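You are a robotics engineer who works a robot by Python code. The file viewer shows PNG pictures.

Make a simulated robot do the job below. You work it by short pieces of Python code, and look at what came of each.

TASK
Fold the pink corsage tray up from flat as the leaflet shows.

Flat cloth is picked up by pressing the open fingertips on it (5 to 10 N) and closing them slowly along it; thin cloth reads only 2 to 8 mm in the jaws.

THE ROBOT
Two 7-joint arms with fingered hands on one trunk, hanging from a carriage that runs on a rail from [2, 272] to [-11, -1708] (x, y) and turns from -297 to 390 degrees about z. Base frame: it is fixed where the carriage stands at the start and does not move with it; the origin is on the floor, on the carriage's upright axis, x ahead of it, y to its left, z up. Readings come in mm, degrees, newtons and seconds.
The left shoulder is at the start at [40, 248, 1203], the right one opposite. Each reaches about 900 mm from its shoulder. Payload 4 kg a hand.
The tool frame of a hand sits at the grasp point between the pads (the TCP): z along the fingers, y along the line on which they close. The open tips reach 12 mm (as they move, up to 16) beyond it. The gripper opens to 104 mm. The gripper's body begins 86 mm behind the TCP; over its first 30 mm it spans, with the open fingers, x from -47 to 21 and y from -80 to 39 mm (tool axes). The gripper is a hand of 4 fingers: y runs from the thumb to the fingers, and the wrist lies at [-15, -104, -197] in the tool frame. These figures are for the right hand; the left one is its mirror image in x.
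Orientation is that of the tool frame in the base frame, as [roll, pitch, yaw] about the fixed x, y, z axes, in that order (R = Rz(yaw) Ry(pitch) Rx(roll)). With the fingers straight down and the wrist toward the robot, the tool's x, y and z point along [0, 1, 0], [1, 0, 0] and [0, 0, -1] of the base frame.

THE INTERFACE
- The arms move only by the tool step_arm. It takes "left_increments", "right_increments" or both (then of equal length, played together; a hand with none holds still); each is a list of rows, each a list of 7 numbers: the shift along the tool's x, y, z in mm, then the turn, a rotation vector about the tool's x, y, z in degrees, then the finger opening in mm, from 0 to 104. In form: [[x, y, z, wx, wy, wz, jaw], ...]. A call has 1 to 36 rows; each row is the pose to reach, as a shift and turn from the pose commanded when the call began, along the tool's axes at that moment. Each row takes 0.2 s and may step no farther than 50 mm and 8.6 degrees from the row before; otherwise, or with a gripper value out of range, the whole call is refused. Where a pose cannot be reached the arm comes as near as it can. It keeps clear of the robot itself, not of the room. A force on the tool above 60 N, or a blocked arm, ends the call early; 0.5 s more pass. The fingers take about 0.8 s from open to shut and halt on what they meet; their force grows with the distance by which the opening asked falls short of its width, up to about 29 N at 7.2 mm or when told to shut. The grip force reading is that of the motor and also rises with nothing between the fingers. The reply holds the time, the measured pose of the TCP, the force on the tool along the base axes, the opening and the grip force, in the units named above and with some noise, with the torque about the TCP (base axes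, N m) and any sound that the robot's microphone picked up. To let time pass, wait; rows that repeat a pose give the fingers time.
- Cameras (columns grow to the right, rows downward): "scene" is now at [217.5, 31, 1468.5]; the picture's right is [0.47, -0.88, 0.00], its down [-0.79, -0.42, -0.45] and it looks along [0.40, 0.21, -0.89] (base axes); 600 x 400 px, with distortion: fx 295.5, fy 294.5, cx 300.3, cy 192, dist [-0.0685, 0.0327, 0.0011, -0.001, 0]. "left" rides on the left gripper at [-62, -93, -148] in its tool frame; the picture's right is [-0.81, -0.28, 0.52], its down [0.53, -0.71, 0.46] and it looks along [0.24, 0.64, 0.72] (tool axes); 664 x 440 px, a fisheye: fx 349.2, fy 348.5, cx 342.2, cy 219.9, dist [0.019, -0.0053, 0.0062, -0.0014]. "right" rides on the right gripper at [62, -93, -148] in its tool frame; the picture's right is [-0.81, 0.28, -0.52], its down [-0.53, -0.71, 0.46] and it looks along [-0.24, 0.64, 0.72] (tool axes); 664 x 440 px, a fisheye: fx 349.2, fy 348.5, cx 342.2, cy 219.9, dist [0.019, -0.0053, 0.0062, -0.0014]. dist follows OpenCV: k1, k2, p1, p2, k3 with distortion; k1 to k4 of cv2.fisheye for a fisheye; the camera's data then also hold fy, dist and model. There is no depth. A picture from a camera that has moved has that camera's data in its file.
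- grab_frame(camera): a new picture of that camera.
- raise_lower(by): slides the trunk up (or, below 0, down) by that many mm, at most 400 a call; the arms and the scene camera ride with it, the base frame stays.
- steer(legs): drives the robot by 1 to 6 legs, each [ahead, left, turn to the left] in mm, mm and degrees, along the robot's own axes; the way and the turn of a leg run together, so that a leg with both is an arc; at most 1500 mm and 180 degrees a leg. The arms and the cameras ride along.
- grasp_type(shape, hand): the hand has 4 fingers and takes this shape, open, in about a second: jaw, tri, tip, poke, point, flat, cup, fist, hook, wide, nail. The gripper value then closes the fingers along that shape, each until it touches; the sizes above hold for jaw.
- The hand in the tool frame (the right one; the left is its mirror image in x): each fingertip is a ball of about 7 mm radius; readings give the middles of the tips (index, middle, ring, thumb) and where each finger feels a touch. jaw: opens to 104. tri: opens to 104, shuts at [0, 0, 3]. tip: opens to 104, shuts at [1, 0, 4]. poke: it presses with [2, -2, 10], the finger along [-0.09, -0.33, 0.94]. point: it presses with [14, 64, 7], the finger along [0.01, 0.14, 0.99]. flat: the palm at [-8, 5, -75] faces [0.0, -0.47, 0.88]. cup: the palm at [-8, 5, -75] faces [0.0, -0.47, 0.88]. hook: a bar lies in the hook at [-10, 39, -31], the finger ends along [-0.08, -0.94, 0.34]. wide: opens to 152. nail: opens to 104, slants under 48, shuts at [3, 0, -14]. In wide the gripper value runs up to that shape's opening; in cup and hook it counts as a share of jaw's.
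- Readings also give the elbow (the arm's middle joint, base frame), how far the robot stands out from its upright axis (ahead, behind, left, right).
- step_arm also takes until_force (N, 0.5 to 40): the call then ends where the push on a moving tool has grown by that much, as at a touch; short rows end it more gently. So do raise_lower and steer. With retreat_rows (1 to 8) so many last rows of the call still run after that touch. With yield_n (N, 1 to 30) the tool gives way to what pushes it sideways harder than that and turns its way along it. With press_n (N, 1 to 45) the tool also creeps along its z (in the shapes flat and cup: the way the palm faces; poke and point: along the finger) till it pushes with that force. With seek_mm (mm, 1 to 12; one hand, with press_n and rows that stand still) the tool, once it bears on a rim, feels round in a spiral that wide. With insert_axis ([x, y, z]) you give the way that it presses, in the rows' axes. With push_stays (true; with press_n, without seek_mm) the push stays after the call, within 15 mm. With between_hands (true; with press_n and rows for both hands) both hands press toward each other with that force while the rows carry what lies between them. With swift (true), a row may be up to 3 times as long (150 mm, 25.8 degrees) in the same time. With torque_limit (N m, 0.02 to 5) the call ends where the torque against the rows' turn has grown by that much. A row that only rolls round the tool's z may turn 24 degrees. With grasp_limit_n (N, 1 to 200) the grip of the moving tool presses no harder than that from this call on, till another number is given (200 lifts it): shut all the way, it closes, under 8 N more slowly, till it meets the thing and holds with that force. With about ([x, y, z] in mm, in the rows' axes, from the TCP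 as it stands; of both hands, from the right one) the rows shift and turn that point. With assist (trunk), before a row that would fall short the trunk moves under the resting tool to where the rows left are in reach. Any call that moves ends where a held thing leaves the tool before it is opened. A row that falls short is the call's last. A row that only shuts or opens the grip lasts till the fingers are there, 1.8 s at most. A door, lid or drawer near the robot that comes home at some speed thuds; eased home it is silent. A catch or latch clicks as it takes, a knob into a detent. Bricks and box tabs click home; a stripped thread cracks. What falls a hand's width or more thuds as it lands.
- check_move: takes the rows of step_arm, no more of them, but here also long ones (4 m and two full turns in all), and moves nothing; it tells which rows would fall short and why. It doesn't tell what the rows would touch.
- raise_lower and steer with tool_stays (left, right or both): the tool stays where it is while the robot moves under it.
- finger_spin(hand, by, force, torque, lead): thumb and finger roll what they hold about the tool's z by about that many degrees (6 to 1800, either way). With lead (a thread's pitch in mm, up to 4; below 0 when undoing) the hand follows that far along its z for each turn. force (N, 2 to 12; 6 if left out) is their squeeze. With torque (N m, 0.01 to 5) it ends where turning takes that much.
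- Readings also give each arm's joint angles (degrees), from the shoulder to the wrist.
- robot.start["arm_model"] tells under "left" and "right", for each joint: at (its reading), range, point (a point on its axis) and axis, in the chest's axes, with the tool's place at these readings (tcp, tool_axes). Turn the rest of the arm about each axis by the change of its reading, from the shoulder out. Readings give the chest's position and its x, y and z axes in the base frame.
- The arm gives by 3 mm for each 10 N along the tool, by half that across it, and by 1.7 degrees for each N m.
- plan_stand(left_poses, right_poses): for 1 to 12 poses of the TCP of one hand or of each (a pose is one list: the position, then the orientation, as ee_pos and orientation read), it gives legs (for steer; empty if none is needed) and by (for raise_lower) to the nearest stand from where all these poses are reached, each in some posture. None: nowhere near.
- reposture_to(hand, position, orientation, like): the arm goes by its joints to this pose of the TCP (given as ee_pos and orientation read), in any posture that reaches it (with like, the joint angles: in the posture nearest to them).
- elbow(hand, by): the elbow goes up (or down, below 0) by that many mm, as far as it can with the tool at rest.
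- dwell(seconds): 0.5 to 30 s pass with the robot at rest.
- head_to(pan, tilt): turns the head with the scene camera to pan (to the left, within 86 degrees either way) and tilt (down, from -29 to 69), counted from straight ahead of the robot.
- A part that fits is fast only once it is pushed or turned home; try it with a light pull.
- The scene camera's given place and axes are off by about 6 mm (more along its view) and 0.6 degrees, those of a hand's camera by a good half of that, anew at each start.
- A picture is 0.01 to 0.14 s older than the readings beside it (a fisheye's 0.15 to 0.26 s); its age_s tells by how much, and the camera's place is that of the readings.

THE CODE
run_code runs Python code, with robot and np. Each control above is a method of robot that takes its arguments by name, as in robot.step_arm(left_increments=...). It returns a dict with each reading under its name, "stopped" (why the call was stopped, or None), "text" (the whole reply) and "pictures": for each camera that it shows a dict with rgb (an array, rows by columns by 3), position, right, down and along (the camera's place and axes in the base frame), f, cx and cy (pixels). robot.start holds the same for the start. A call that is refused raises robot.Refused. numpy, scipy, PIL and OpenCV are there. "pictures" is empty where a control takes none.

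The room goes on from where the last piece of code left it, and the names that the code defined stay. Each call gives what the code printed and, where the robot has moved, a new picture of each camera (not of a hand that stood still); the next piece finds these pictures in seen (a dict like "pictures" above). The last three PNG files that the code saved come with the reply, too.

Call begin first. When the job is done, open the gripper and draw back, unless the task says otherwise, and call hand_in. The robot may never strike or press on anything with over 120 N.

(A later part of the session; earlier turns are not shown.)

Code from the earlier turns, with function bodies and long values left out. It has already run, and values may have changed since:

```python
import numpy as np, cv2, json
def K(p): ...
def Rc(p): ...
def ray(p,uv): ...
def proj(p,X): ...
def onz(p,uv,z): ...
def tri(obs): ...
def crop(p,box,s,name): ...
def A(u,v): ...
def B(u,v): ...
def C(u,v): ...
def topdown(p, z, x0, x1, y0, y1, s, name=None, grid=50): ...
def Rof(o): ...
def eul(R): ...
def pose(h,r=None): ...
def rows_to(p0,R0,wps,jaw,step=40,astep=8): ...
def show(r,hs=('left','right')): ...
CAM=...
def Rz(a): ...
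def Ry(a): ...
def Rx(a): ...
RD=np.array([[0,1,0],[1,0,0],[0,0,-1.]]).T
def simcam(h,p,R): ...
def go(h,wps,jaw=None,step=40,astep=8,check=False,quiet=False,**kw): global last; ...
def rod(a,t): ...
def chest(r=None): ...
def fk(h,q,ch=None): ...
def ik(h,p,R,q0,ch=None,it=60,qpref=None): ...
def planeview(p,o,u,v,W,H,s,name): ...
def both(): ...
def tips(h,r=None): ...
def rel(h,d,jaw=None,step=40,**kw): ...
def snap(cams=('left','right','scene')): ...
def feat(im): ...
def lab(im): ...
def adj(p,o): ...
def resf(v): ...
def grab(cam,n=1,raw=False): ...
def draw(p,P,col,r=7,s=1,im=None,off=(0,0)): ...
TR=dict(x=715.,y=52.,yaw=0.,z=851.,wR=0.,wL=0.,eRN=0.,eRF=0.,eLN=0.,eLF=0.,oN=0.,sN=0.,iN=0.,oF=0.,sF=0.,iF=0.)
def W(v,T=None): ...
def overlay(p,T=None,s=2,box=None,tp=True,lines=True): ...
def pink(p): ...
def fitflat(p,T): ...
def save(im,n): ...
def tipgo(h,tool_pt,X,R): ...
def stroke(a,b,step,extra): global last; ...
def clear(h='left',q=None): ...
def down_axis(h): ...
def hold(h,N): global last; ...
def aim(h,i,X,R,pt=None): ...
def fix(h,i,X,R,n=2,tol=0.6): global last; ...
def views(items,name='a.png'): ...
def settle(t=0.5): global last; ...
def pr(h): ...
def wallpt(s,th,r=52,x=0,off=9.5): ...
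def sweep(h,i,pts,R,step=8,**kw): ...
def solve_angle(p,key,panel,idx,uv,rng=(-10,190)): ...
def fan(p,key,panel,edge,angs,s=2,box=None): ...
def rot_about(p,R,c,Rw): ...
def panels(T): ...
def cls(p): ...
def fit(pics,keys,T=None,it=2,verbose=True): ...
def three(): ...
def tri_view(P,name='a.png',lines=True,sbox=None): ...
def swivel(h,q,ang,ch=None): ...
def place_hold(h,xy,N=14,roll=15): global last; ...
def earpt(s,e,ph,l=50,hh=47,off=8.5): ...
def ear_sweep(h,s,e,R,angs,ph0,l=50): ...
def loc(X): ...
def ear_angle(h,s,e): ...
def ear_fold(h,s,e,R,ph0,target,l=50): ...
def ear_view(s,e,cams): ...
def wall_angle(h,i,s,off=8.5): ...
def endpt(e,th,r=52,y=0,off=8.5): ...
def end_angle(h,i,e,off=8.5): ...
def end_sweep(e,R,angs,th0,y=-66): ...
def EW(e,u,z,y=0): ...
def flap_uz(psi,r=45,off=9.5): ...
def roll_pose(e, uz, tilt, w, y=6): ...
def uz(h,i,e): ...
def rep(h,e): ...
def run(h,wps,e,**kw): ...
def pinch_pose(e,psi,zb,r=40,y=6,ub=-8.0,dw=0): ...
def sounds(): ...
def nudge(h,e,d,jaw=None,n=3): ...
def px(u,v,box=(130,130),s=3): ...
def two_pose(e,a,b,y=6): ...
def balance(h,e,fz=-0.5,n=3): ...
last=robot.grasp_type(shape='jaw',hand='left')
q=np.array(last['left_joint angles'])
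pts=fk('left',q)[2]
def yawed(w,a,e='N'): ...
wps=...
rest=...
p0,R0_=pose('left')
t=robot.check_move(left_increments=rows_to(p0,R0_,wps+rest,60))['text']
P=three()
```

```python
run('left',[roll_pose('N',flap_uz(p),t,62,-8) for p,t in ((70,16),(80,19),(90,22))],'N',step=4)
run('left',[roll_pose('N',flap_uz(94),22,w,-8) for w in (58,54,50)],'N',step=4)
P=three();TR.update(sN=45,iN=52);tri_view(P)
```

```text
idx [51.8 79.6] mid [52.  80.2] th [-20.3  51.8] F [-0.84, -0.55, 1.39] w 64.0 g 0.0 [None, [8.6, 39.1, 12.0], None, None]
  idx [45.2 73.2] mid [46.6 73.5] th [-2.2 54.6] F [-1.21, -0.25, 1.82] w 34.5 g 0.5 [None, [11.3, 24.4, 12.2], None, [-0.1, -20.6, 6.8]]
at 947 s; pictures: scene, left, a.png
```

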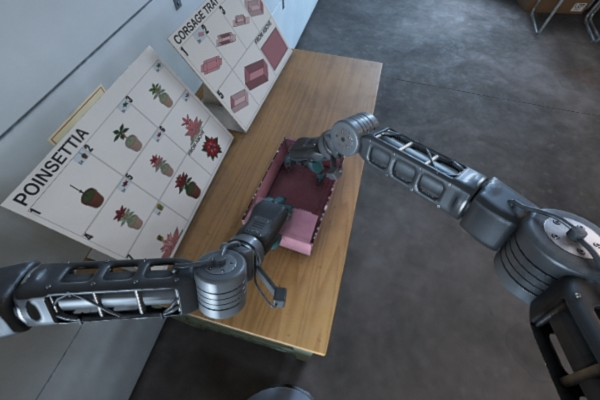

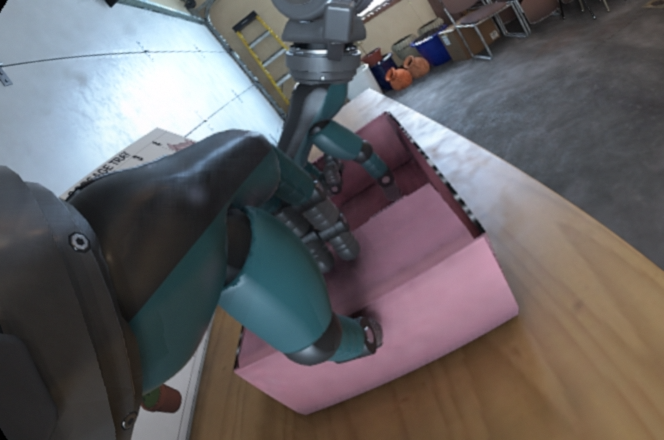

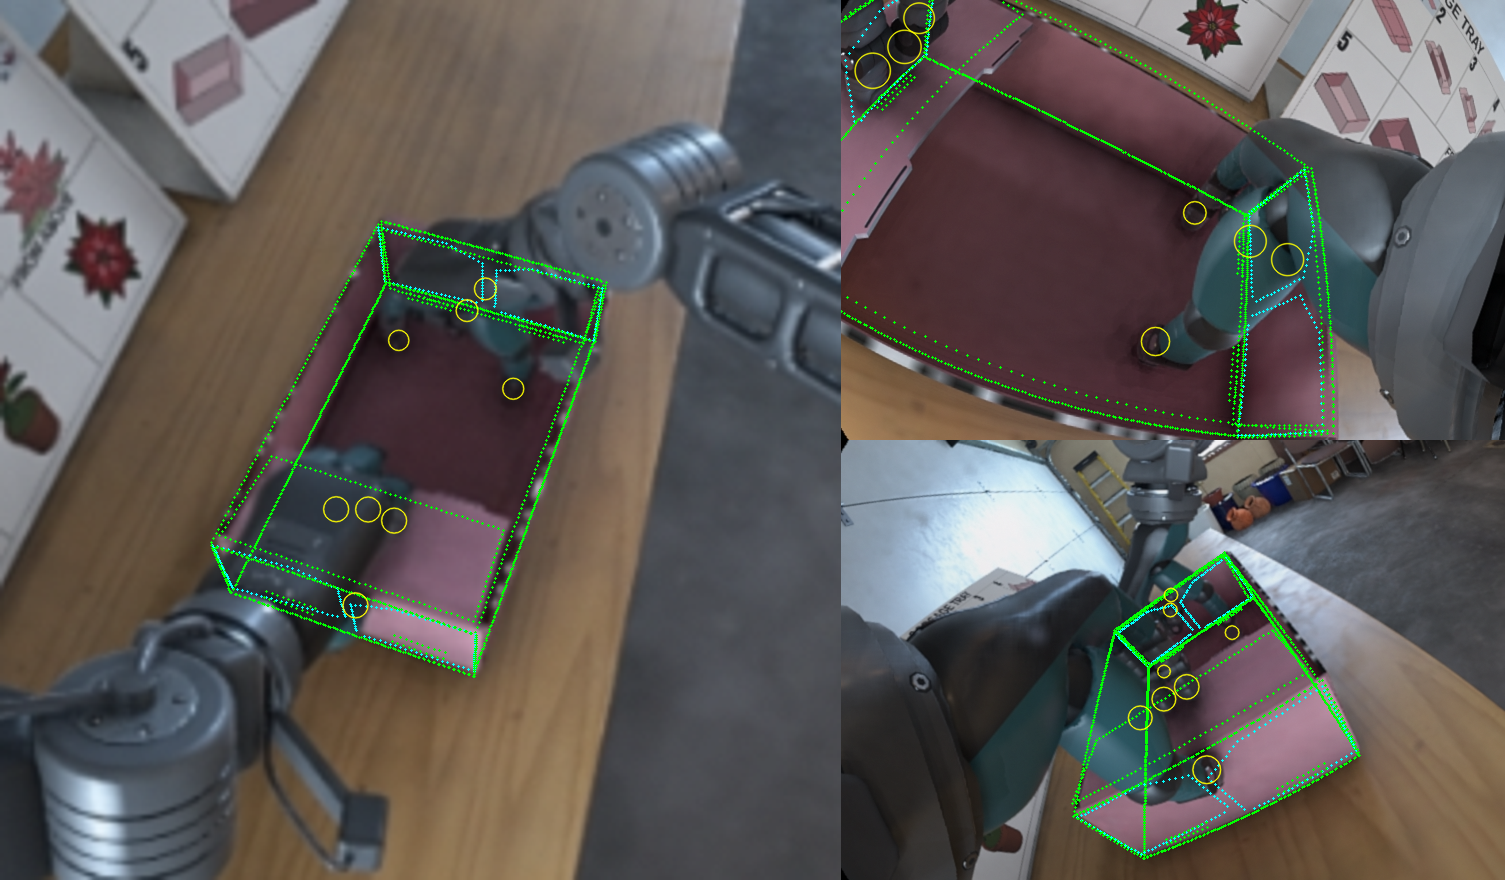

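```python
run('left',[pinch_pose('N',p,z,r=43,y=-8,ub=-7) for p,z in ((100,54),(110,52),(120,49),(130,45))],'N',step=3,astep=3)
run('left',[pinch_pose('N',p,z,r=44,y=-8,ub=-7) for p,z in ((137,42),(144,38),(150,35))],'N',step=3,astep=3)
P=three();TR.update(sN=75,iN=75);tri_view(P)
```

```text
idx [46.4 46.3] mid [46.5 46.1] th [-6.7 44.5] F [1.05, 0.97, 2.51] w 37.2 g 0.0 [None, [12.1, 24.8, 12.0], None, None]
  idx [33.3 34.8] mid [34.1 34.2] th [-4.5 37.3] F [0.17, 0.17, 3.18] w 28.1 g 2.6 [[-5.8, 14.8, 6.0], [11.4, 15.7, 6.0], None, [0.1, -12.0, 2.0]]
at 953 s; pictures: scene, left, a.png
```

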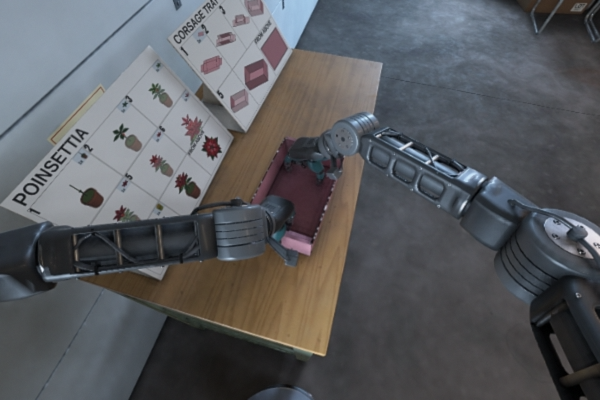

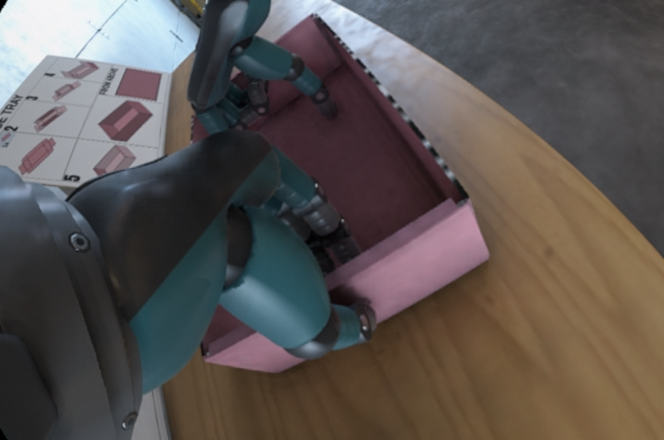

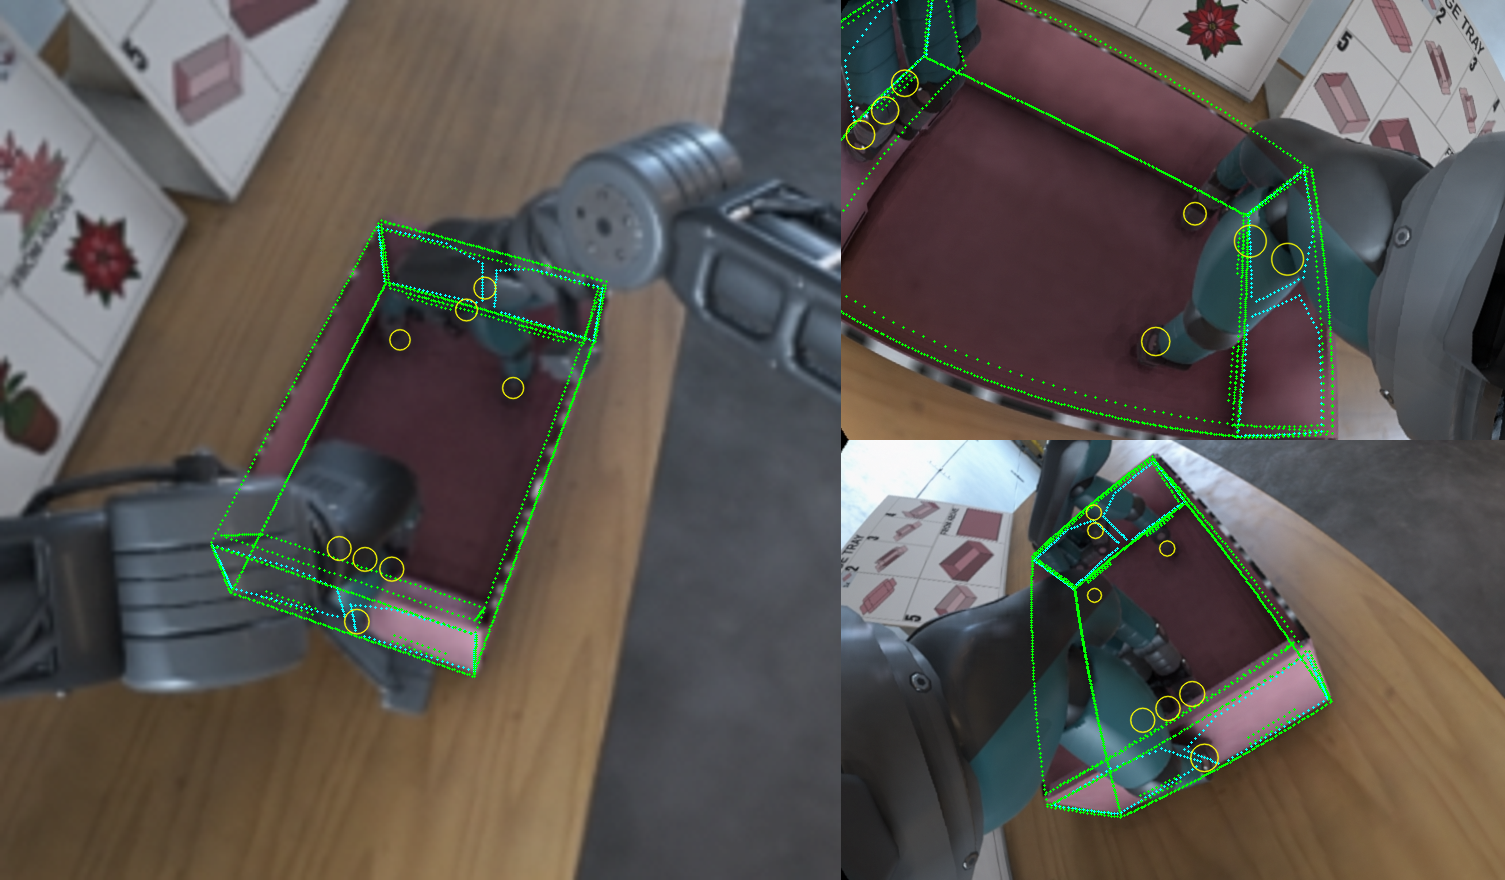

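```python
def rview(n='a.png'):
    im=overlay(grab('right',3),s=3.5,box=(0,0,260,280),lines=False,tp=False);save(np.clip((im/255.)**0.7*290,0,255).astype(np.uint8),n)
run('left',[two_pose('N',(37,29),(-7,32),-8),two_pose('N',(37,21),(-7,25),-8)],'N',step=2,astep=2)
nudge('left','N',[-2.5,0,0],jaw=25);balance('left','N',n=2)
nudge('left','N',[-2,0,0.3],jaw=21);balance('left','N',n=2)
rview()
```

```text
STOP stopped in row 3 (left hand): the held thing left the tool; the commanded pose is now the measured one
  idx [38.7 31.5] mid [39.6 30.5] th [-6.2 34.1] F [2.47, 0.15, -0.16] w 29.9 g 0.0 [[-6.5, 16.5, 6.3], [11.8, 19.2, 8.9], None, None]
  idx [35.6 33. ] mid [35.  33.1] th [-2.8 34.8] F [-0.28, -1.1, 1.29] w 23.7 g 0.9 [[-6.3, 14.5, 7.6], [11.3, 13.9, 6.8], [27.7, 11.6, 2.6], [0.0, -10.5, 2.3]]
  idx [34.4 33.2] mid [32.7 32.7] th [-3.6 36.5] F [0.6, 0.4, 1.25] w 23.8 g 0.6 [[-5.9, 13.8, 6.6], [11.0, 13.9, 7.2], [26.9, 12.2, 3.2], [-0.5, -10.9, 3.0]]
  idx [33.5 33.2] mid [33.7 33. ] th [-4.4 36.5] F [1.76, 0.03, 1.18] w 23.9 g 0.7 [[-6.5, 14.2, 6.4], [10.6, 13.8, 6.8], [27.8, 13.3, 3.0], [0.0, -10.7, 2.9]]
  idx [29.2 31.8] mid [28.8 31.3] th [-4.5 35.4] F [1.0, 1.28, -1.01] w 21.6 g 4.5 [[-6.3, 13.3, 5.9], [10.9, 13.5, 6.2], [27.6, 10.3, 1.5], [0.7, -9.6, 1.2]]
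at 962 s; pictures: scene, left, a.png
```

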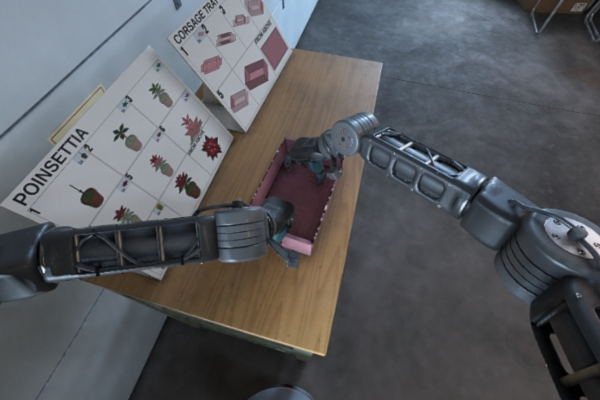

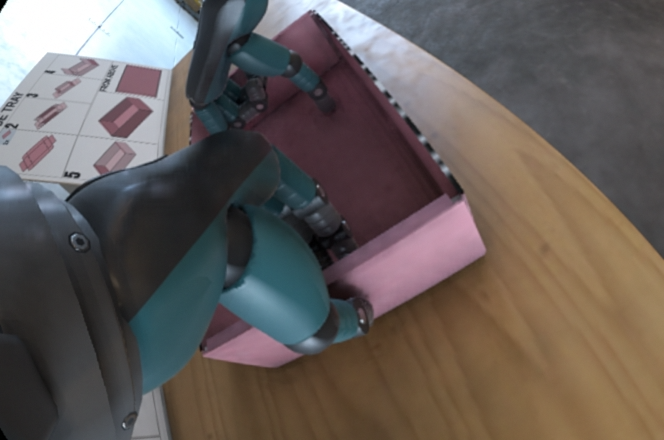

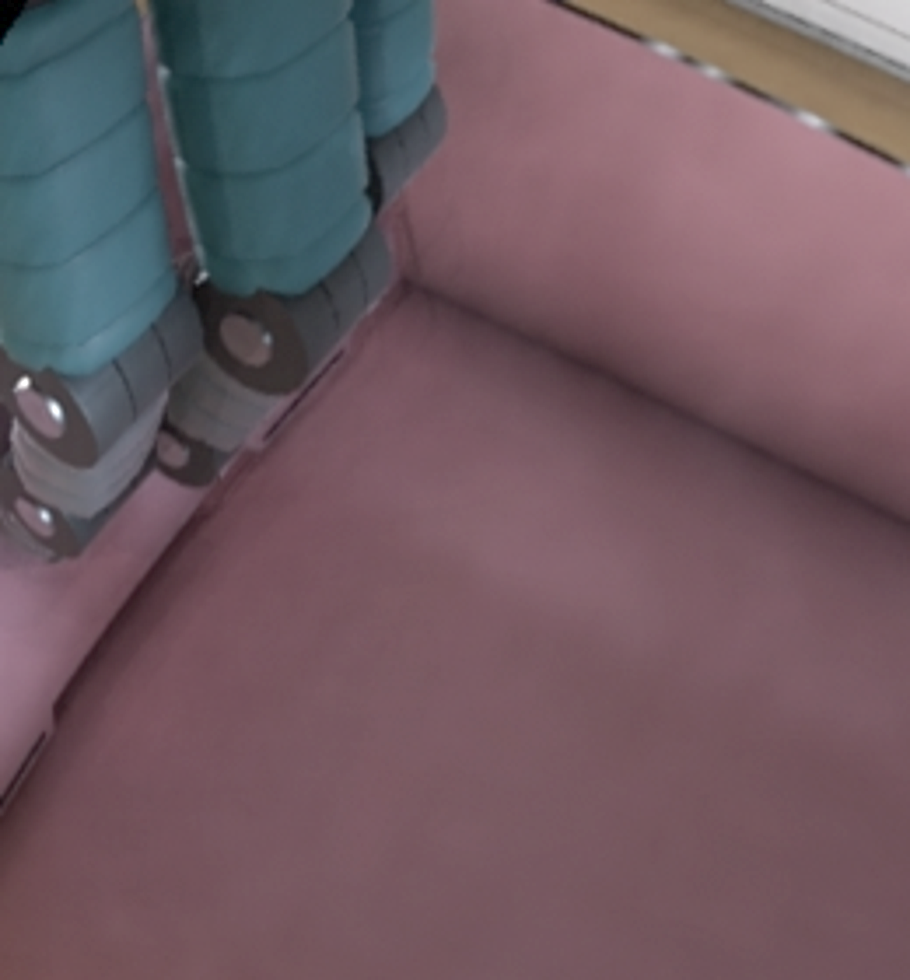

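```python
nudge('left','N',[2,0,0],jaw=30)
for k in range(3):
    z=uz('left',0,'N')[1]
    if z<23: break
    nudge('left','N',[0,0,21-z],n=5)
nudge('left','N',[-1.5,0,0],jaw=25);balance('left','N',n=1)
nudge('left','N',[-2,0,0.3],jaw=21);balance('left','N',n=2)
nudge('left','N',[-1.5,0,0.3],jaw=17);balance('left','N',n=2)
rview()
```

```text
idx [33.5 32.9] mid [33.5 32.6] th [-6.9 35.9] F [1.36, -0.26, 1.05] w 28.9 g 0.1 [[-6.3, 17.2, 7.1], [10.1, 16.9, 7.0], None, None]
  idx [35.4 21.7] mid [36.3 21.8] th [-5.1 24.5] F [1.21, 0.17, 1.49] w 29.1 g 0.1 [[-6.8, 17.1, 5.4], [10.9, 17.2, 5.8], [28.0, 15.1, 2.7], None]
  idx [34.1 19.9] mid [33.6 20.3] th [-5.1 23.7] F [2.7, 0.87, 0.77] w 25.4 g 3.6 [[-5.8, 16.9, 6.2], [11.2, 16.7, 5.0], [28.3, 15.2, 3.2], None]
  idx [34.4 20.9] mid [33.6 20.5] th [-5.1 24.4] F [1.48, -0.27, 1.17] w 26.4 g 5.1 [[-5.9, 16.5, 5.6], [11.8, 16.1, 6.0], [27.1, 14.0, 3.3], [-0.2, -8.9, 1.8]]
  idx [30.6 21.3] mid [31.1 22.2] th [-2.9 25.4] F [1.89, -0.87, -0.39] w 22.9 g 11.8 [[-6.6, 15.6, 4.7], [11.0, 14.7, 4.6], [28.0, 14.0, 2.5], [0.5, -8.8, 1.8]]
  idx [27.2 21.1] mid [27.2 21. ] th [-2.5 24.4] F [2.39, 0.18, -0.22] w 20.3 g 11.7 [[-6.7, 13.5, 5.2], [10.6, 13.6, 5.3], [27.5, 12.0, 2.2], [-0.4, -6.2, 2.2]]
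  idx [27.  21.6] mid [27.5 21.2] th [-2.2 24.6] F [1.71, 0.28, -0.03] w 18.8 g 10.5 [[-5.6, 12.1, 5.0], [10.5, 13.4, 5.2], [28.4, 12.3, 1.9], [0.1, -7.4, 1.7]]
at 976 s; pictures: scene, left, a.png
```

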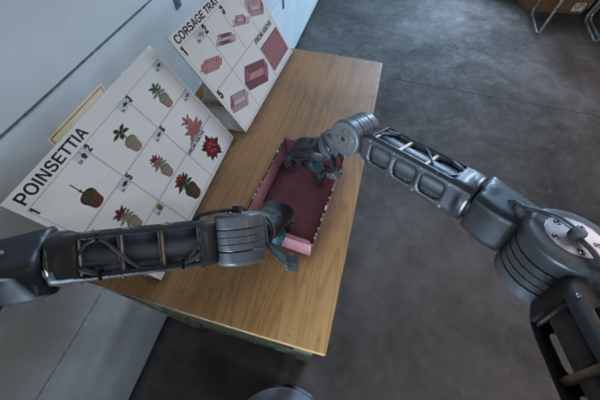

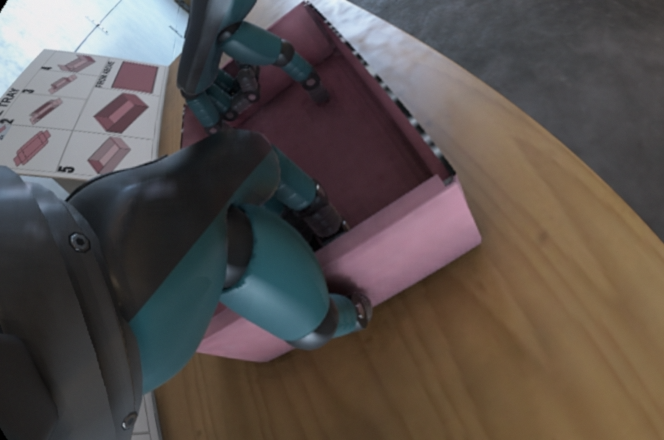

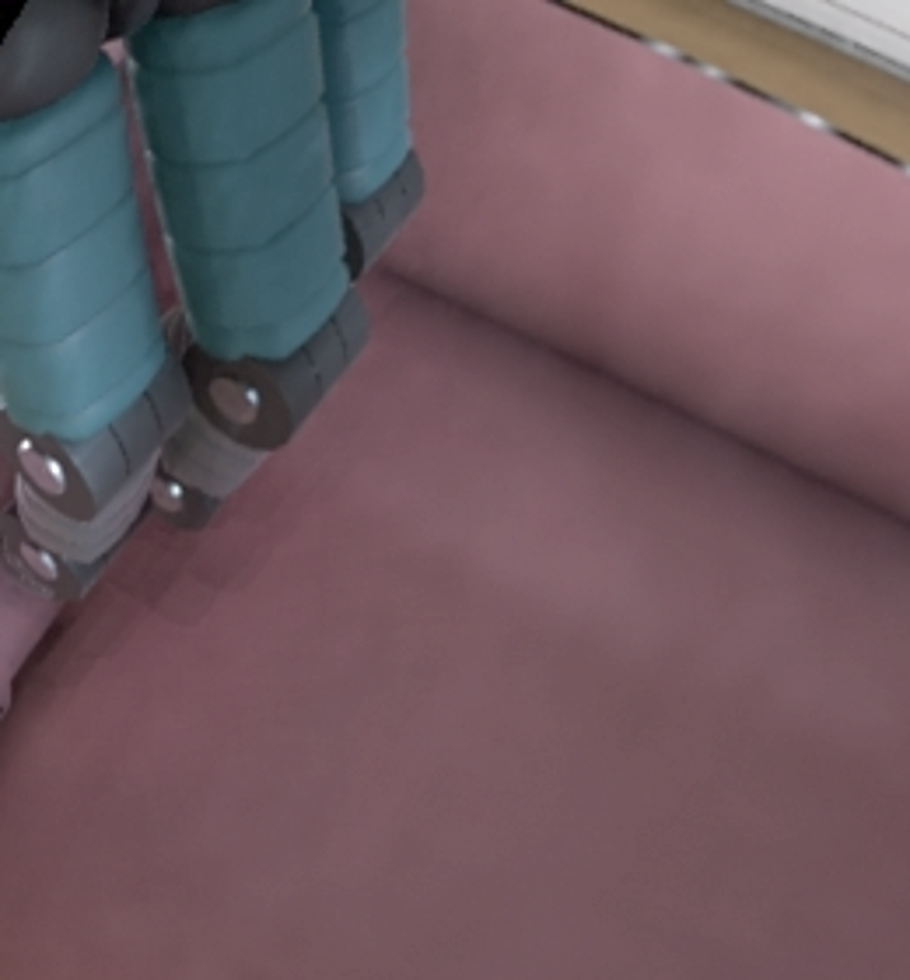

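```python
nudge('left','N',[-1.0,0,0.3],jaw=13);balance('left','N',n=1)
nudge('left','N',[-1.0,0,0.2],jaw=9);balance('left','N',n=1)
nudge('left','N',[-0.5,0,0],jaw=5)
rview()
```

```text
idx [22.8 23.3] mid [23.9 22.8] th [-2.7 26. ] F [-2.19, 0.48, 0.02] w 14.7 g 9.6 [[-5.4, 9.5, 3.9], [10.8, 10.0, 4.9], [28.0, 9.5, 1.1], [-0.2, -5.0, 2.0]]
  idx [22.6 23.7] mid [23.5 23.2] th [-2.5 26.4] F [-1.1, -0.27, 0.41] w 14.3 g 6.6 [[-6.4, 9.6, 4.4], [10.7, 10.2, 5.7], [27.9, 9.4, 1.6], [-0.4, -4.5, 1.8]]
  idx [18.1 24.5] mid [17.9 24.2] th [-1.1 26.7] F [-2.59, -0.25, -0.75] w 11.7 g 11.9 [[-6.2, 6.4, 2.7], [11.3, 7.7, 2.3], [27.0, 6.8, -0.3], [0.7, -1.9, 0.9]]
  >> heard: click, click
  idx [18.9 22.7] mid [19.3 22. ] th [-1.6 26.7] F [-0.52, -0.05, -0.27] w 9.9 g 4.6 [[-6.2, 7.4, 4.2], [10.3, 7.1, 2.8], [27.2, 7.2, 0.0], [-0.5, -2.0, 1.8]]
  idx [18.8 22.2] mid [19.3 23.9] th [-0.3 26. ] F [0.71, 0.13, -0.47] w 8.6 g 14.1 [[-6.3, 7.6, 4.0], [10.8, 8.4, 3.7], [28.2, 7.0, -1.0], [0.5, -1.8, 2.2]]
at 986 s; pictures: scene, left, a.png
```

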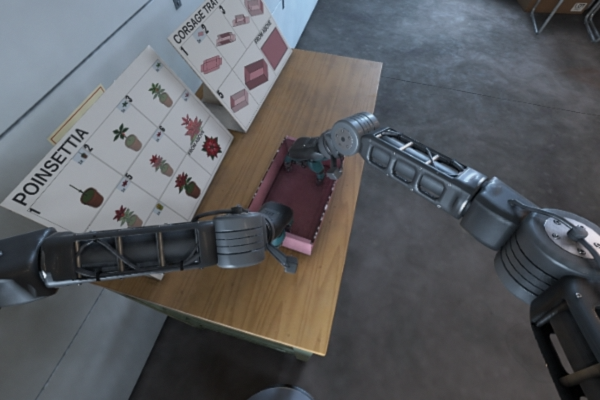

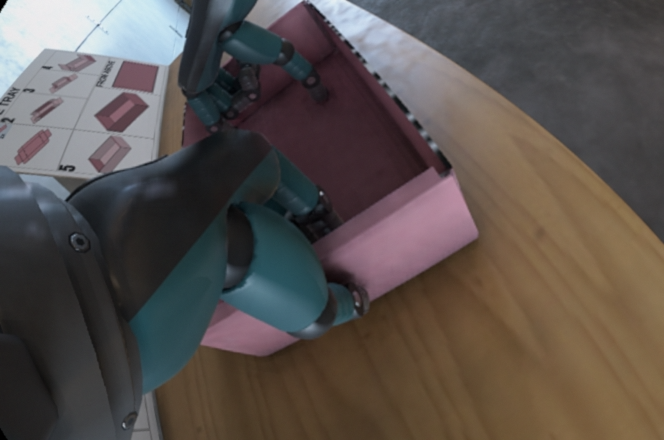

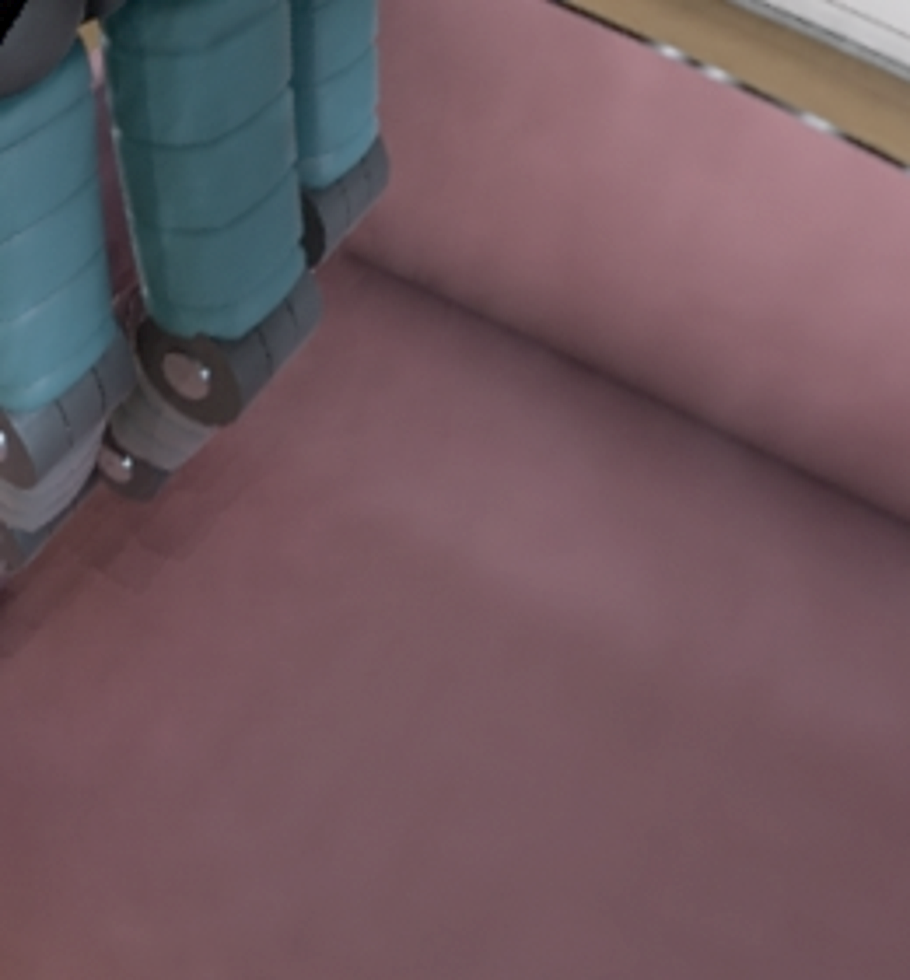

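```python
p,R=pose('left')
run('left',[(p+[3,0,0],R,36.)]*2,'N');settle(1.5);sounds()
p,R=pose('left')
go('left',[(p+[-1,0,35],R),(p+[-3,0,80],R)],step=8,quiet=True);sounds();settle();sounds()
rview('b.png')
go('left',[([440,140,1010],Rz(-25)@RD)],step=20,quiet=True);settle();print(clear())
rel('right',[0,0,14],quiet=True);settle();rel('right',[0,0,80],step=12,quiet=True);sounds()
go('right',[([600,-110,990],Rz(80)@RD)],step=20,quiet=True);settle(2);sounds()
TR.update(sN=90,iN=90)
P=three();fit(P,['x','y','yaw']);tri_view(P,lines=False)
```

```text
>> heard: click, click
  idx [33.  22.3] mid [33.1 22.2] th [-17.7  25.8] F [0.07, -0.28, 0.57] w 36.1 g 0.1 None
159
{'x': 576.5, 'y': 10.6, 'yaw': -5.8}
at 1002 s; pictures: scene, right, left, b.png, a.png
```

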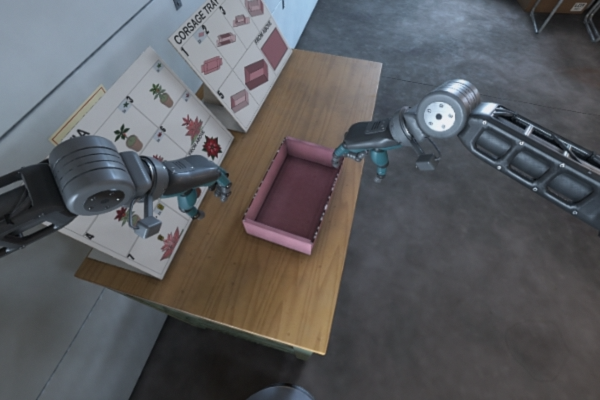

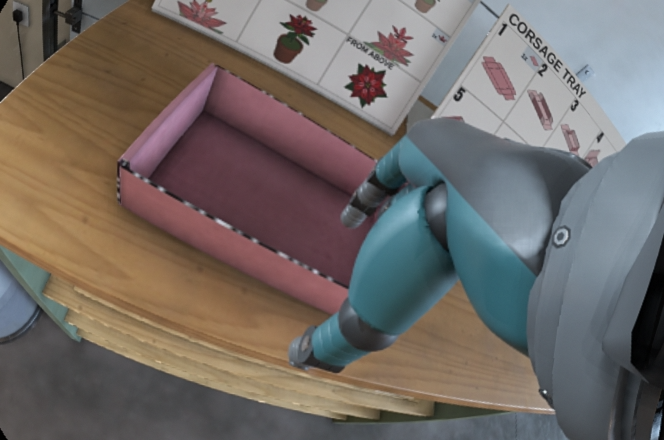

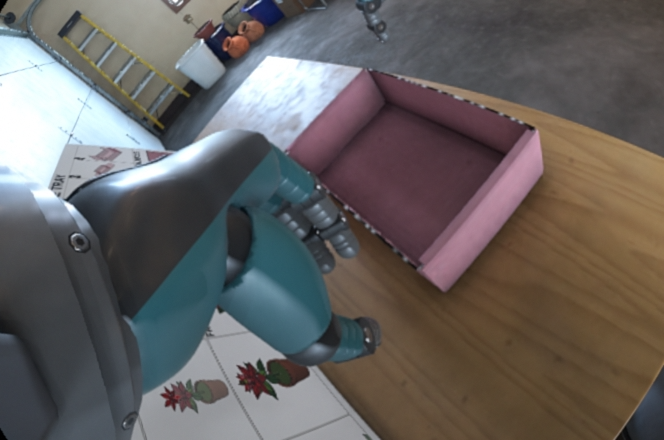

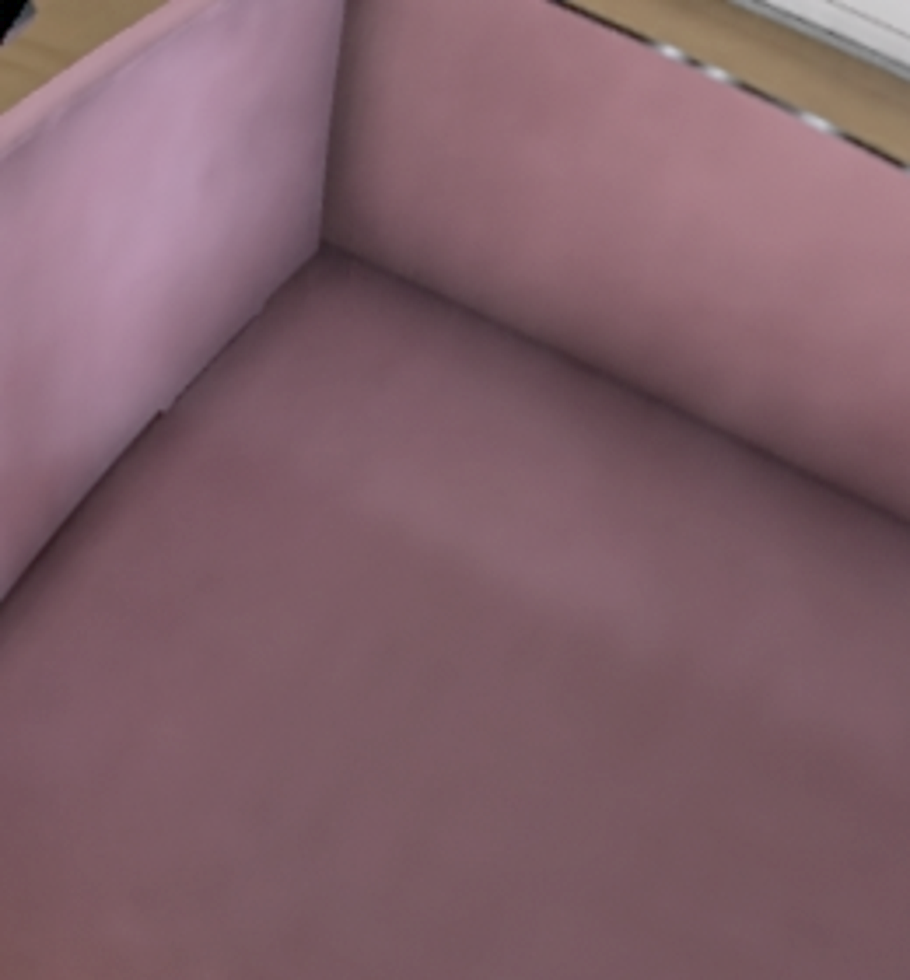

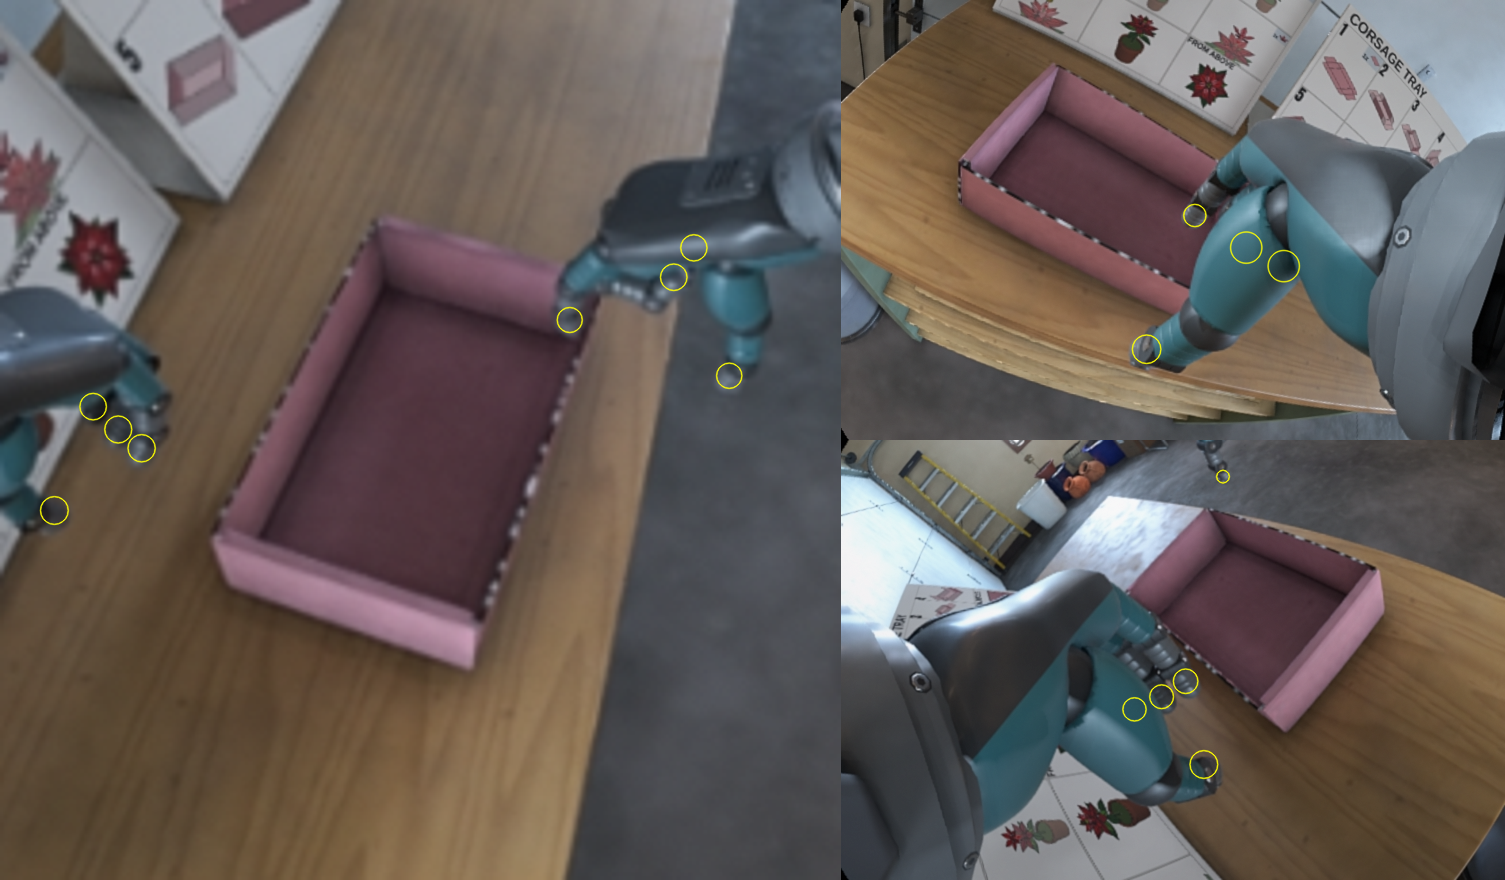

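```python
def campose(h,cpos,R): return (np.array(cpos,float)-R@CAM[h][0],R)
def bright(im): return np.clip((im/255.)**0.7*290,0,255).astype(np.uint8)
go('left',[([400,170,1090],Rz(-10)@RD)],step=20,quiet=True);settle();print(clear())
R=Rz(115)@Ry(8)@RD
w=(W([-5,12,92]),R);print(w[0],W([0,0,0]),proj(simcam('right',*w),[EW('N',8,1,41),EW('N',8,1,-41)]),loc(simcam('right',*w)['position']))
go('right',[w],check=True)
go('right',[(w[0]+[0,0,40],R),w],jaw=40,step=15,quiet=True);settle(1);print(last['stopped'],loc(tips('right')[0]),loc(tips('right')[3]))
N1=grab('right',4);u=proj(N1,EW('N',8,20))[0].astype(int);print(u)
box=(max(0,u[0]-170),max(0,u[1]-190),max(0,u[0]-170)+340,max(0,u[1]-190)+360)
save(bright(overlay(N1,s=3.5,box=box,lines=False,tp=False)),'a.png');print(box)
```

```text
204
[572.8  23.1 943. ] [576.5  10.6 851. ] [[241.7 169.3]
 [149.2 206.2]] [-21.6 -81.2 251.5]
every row is in reach
right fingertips at the last pose, as now bent (base frame): [[555.0, 64.0, 933.0], [581.0, 31.0, 990.0], [596.0, 35.0, 998.0], [593.0, -18.0, 947.0]]
None [-16.9  34.7  84.1] [ 10.9 -11.1  92.7]
[196 162]
(np.int64(26), 0, np.int64(366), 360)
at 1008 s; pictures: scene, right, left, a.png
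```

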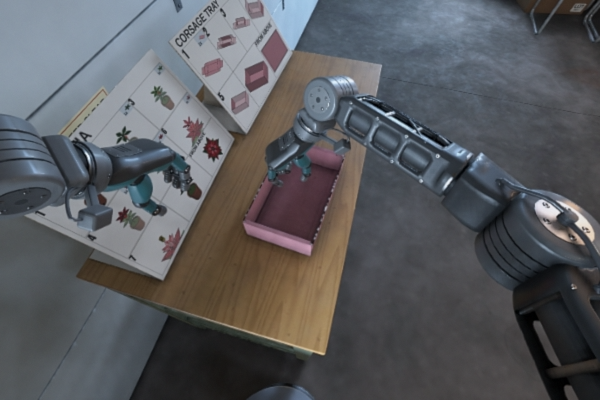

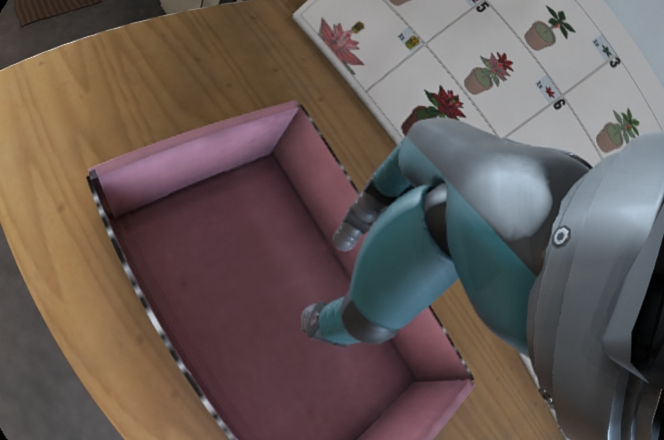

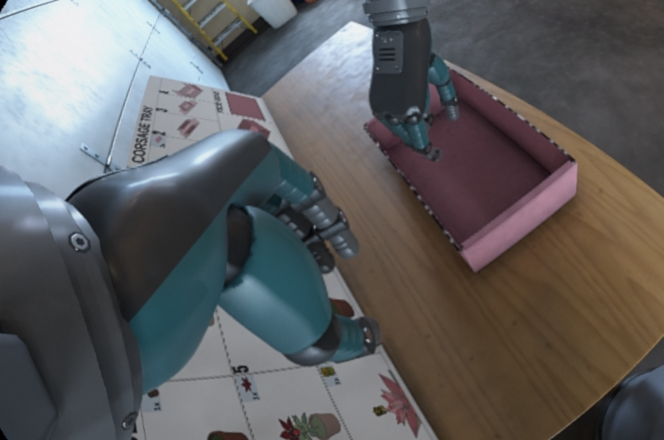

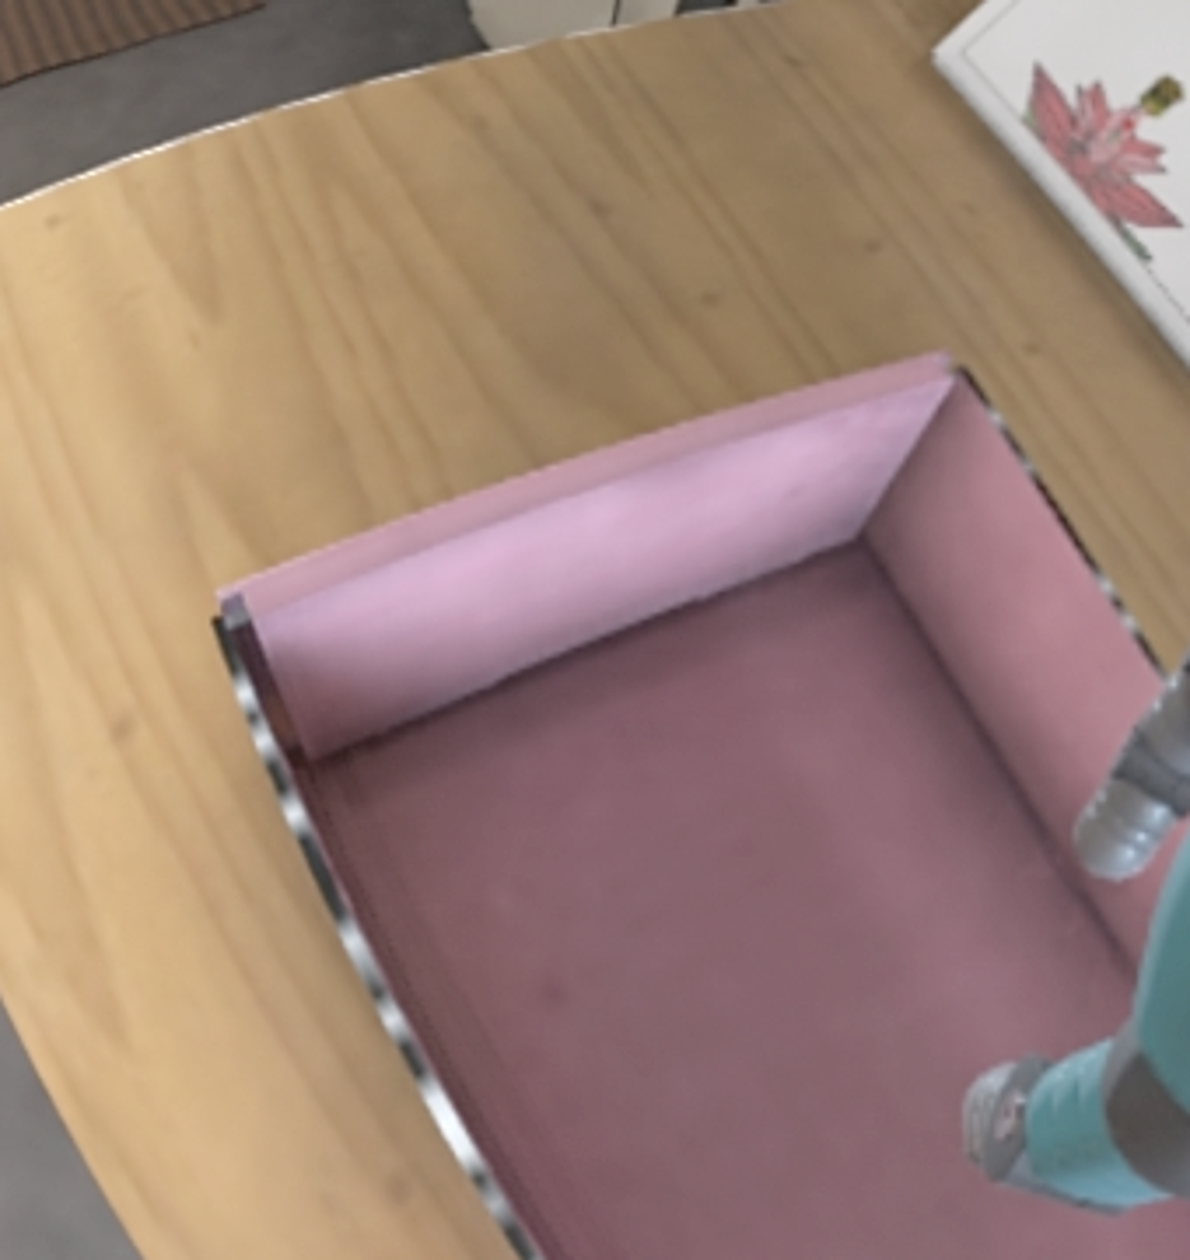

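```python
def meas(p,box,s,pts):
    for nm,uv,z in pts:
        d=loc(onz(p,[px(*uv,box=box,s=s)],z)[0]);print(nm,'x',round(d[0],1),'y',round(d[1],1))
meas(N1,(26,0),3.5,[('bottomR',(312,760),853.5),('bottomL',(858,540),853.5),('innertopR',(258,622),916.5),('innertopL',(955,378),916.5),('outertopR',(218,596),917),('outertopL',(945,352),917),('wallR',(218,620),914),('wallL',(963,370),914)])
meas(N1,(0,0),1,[('far floor L',(413,382),853),('far top L',(469,381),916)])
R=Rz(25)@Ry(8)@RD
w=(W([75,-50,92]),R);print(proj(simcam('right',*w),[EW('F',8,1,41),EW('F',8,1,-41)]),loc(simcam('right',*w)['position']))
p,R1=pose('right')
go('right',[(p+[0,0,30],R1),(w[0]+[0,0,30],R),w],step=15,quiet=True);settle(1);print(last['stopped'],loc(tips('right')[0]),loc(tips('right')[3]))
F1=grab('right',4);u=proj(F1,EW('F',8,20))[0].astype(int);print(u)
boxF=(max(0,u[0]-190),max(0,u[1]-170),max(0,u[0]-190)+340,max(0,u[1]-170)+300)
save(bright(overlay(F1,s=3.5,box=boxF,lines=False,tp=False)),'a.png');print(boxF)
```

```text
bottomR x -112.5 y -71.4
bottomL x -112.6 y 71.5
innertopR x -112.8 y -74.4
innertopL x -115.3 y 74.4
outertopR x -120.0 y -79.3
outertopL x -122.0 y 75.7
wallR x -117.4 y -80.6
wallL x -118.2 y 79.7
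far floor L x 126.4 y 71.3
far top L x 129.1 y 74.6
[[272.  187. ]
 [322.3 271.7]] [-18.2 -33.4 251.5]
None [ 97.2 -35.4  85.2] [ 51.6 -63.4  94. ]
[300 209]
(np.int64(110), np.int64(39), np.int64(450), np.int64(339))
at 1013 s; pictures: scene, right, a.png
```

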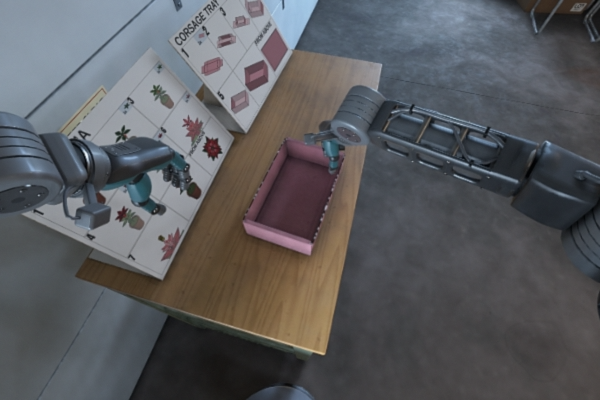

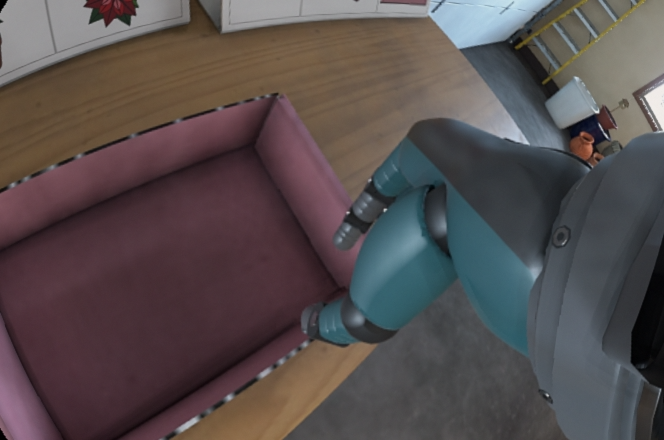

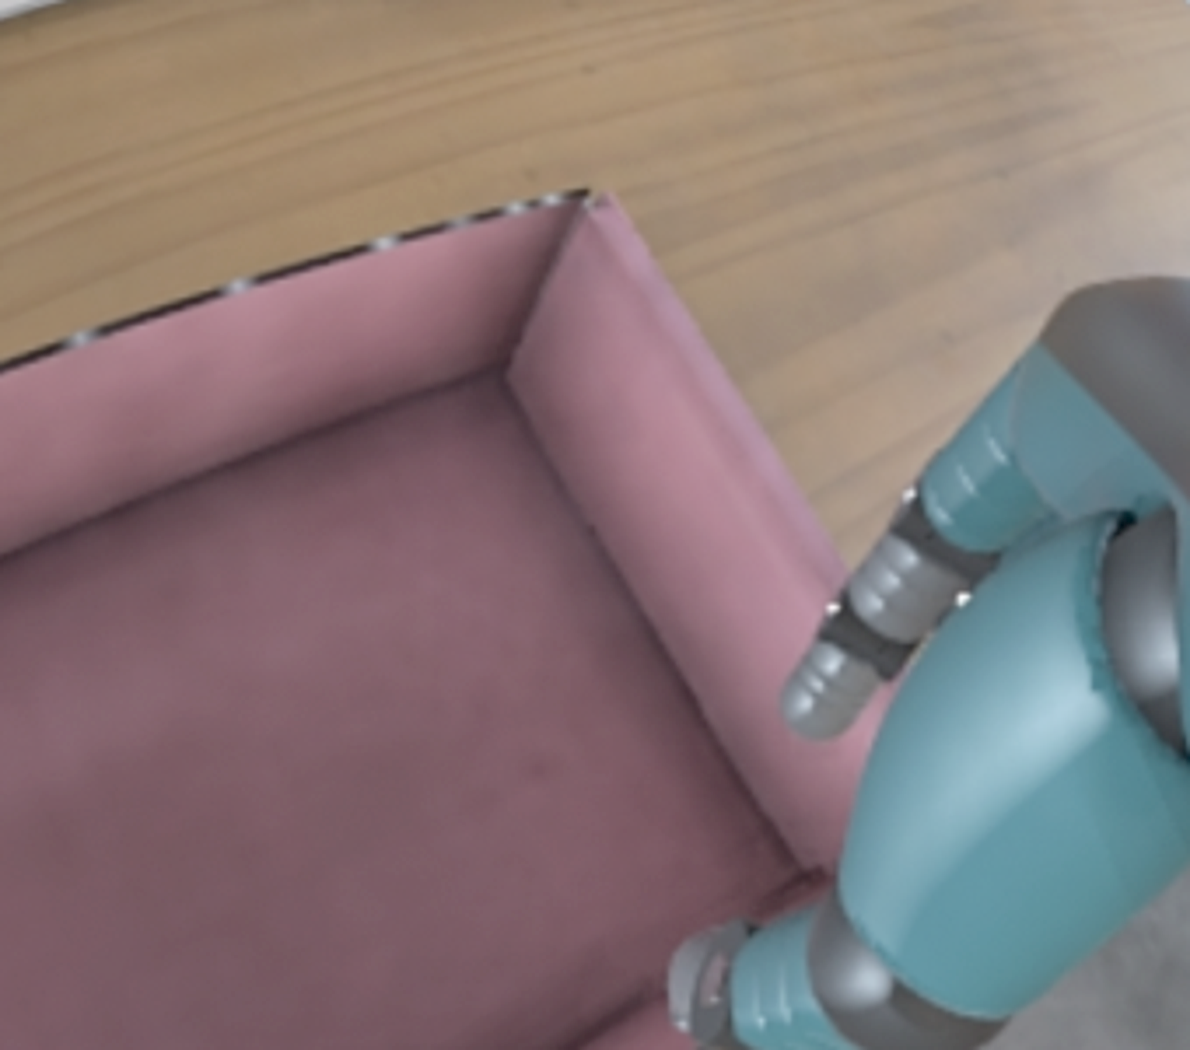

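```python
print(pose('right')[0], pose('left')[0], clear())
r=rel('right',[0,0,80])
print(pose('right')[0])
```

```text
[646.5 -45.7 944. ] [ 400.8  171.3 1089.3] 204
right [645.2, -45.8, 1024.6] [-171.9, 0.3, 115.1] F [0.2, -0.1, 0.5] w 38.9 g 0.0 el [424.2, -407.2, 1249.6]
  > right joints allow a turn about the tool's z of: [90.0, -80.0]
[ 645.2  -45.8 1024.6]
at 1014 s; pictures: scene, right
```

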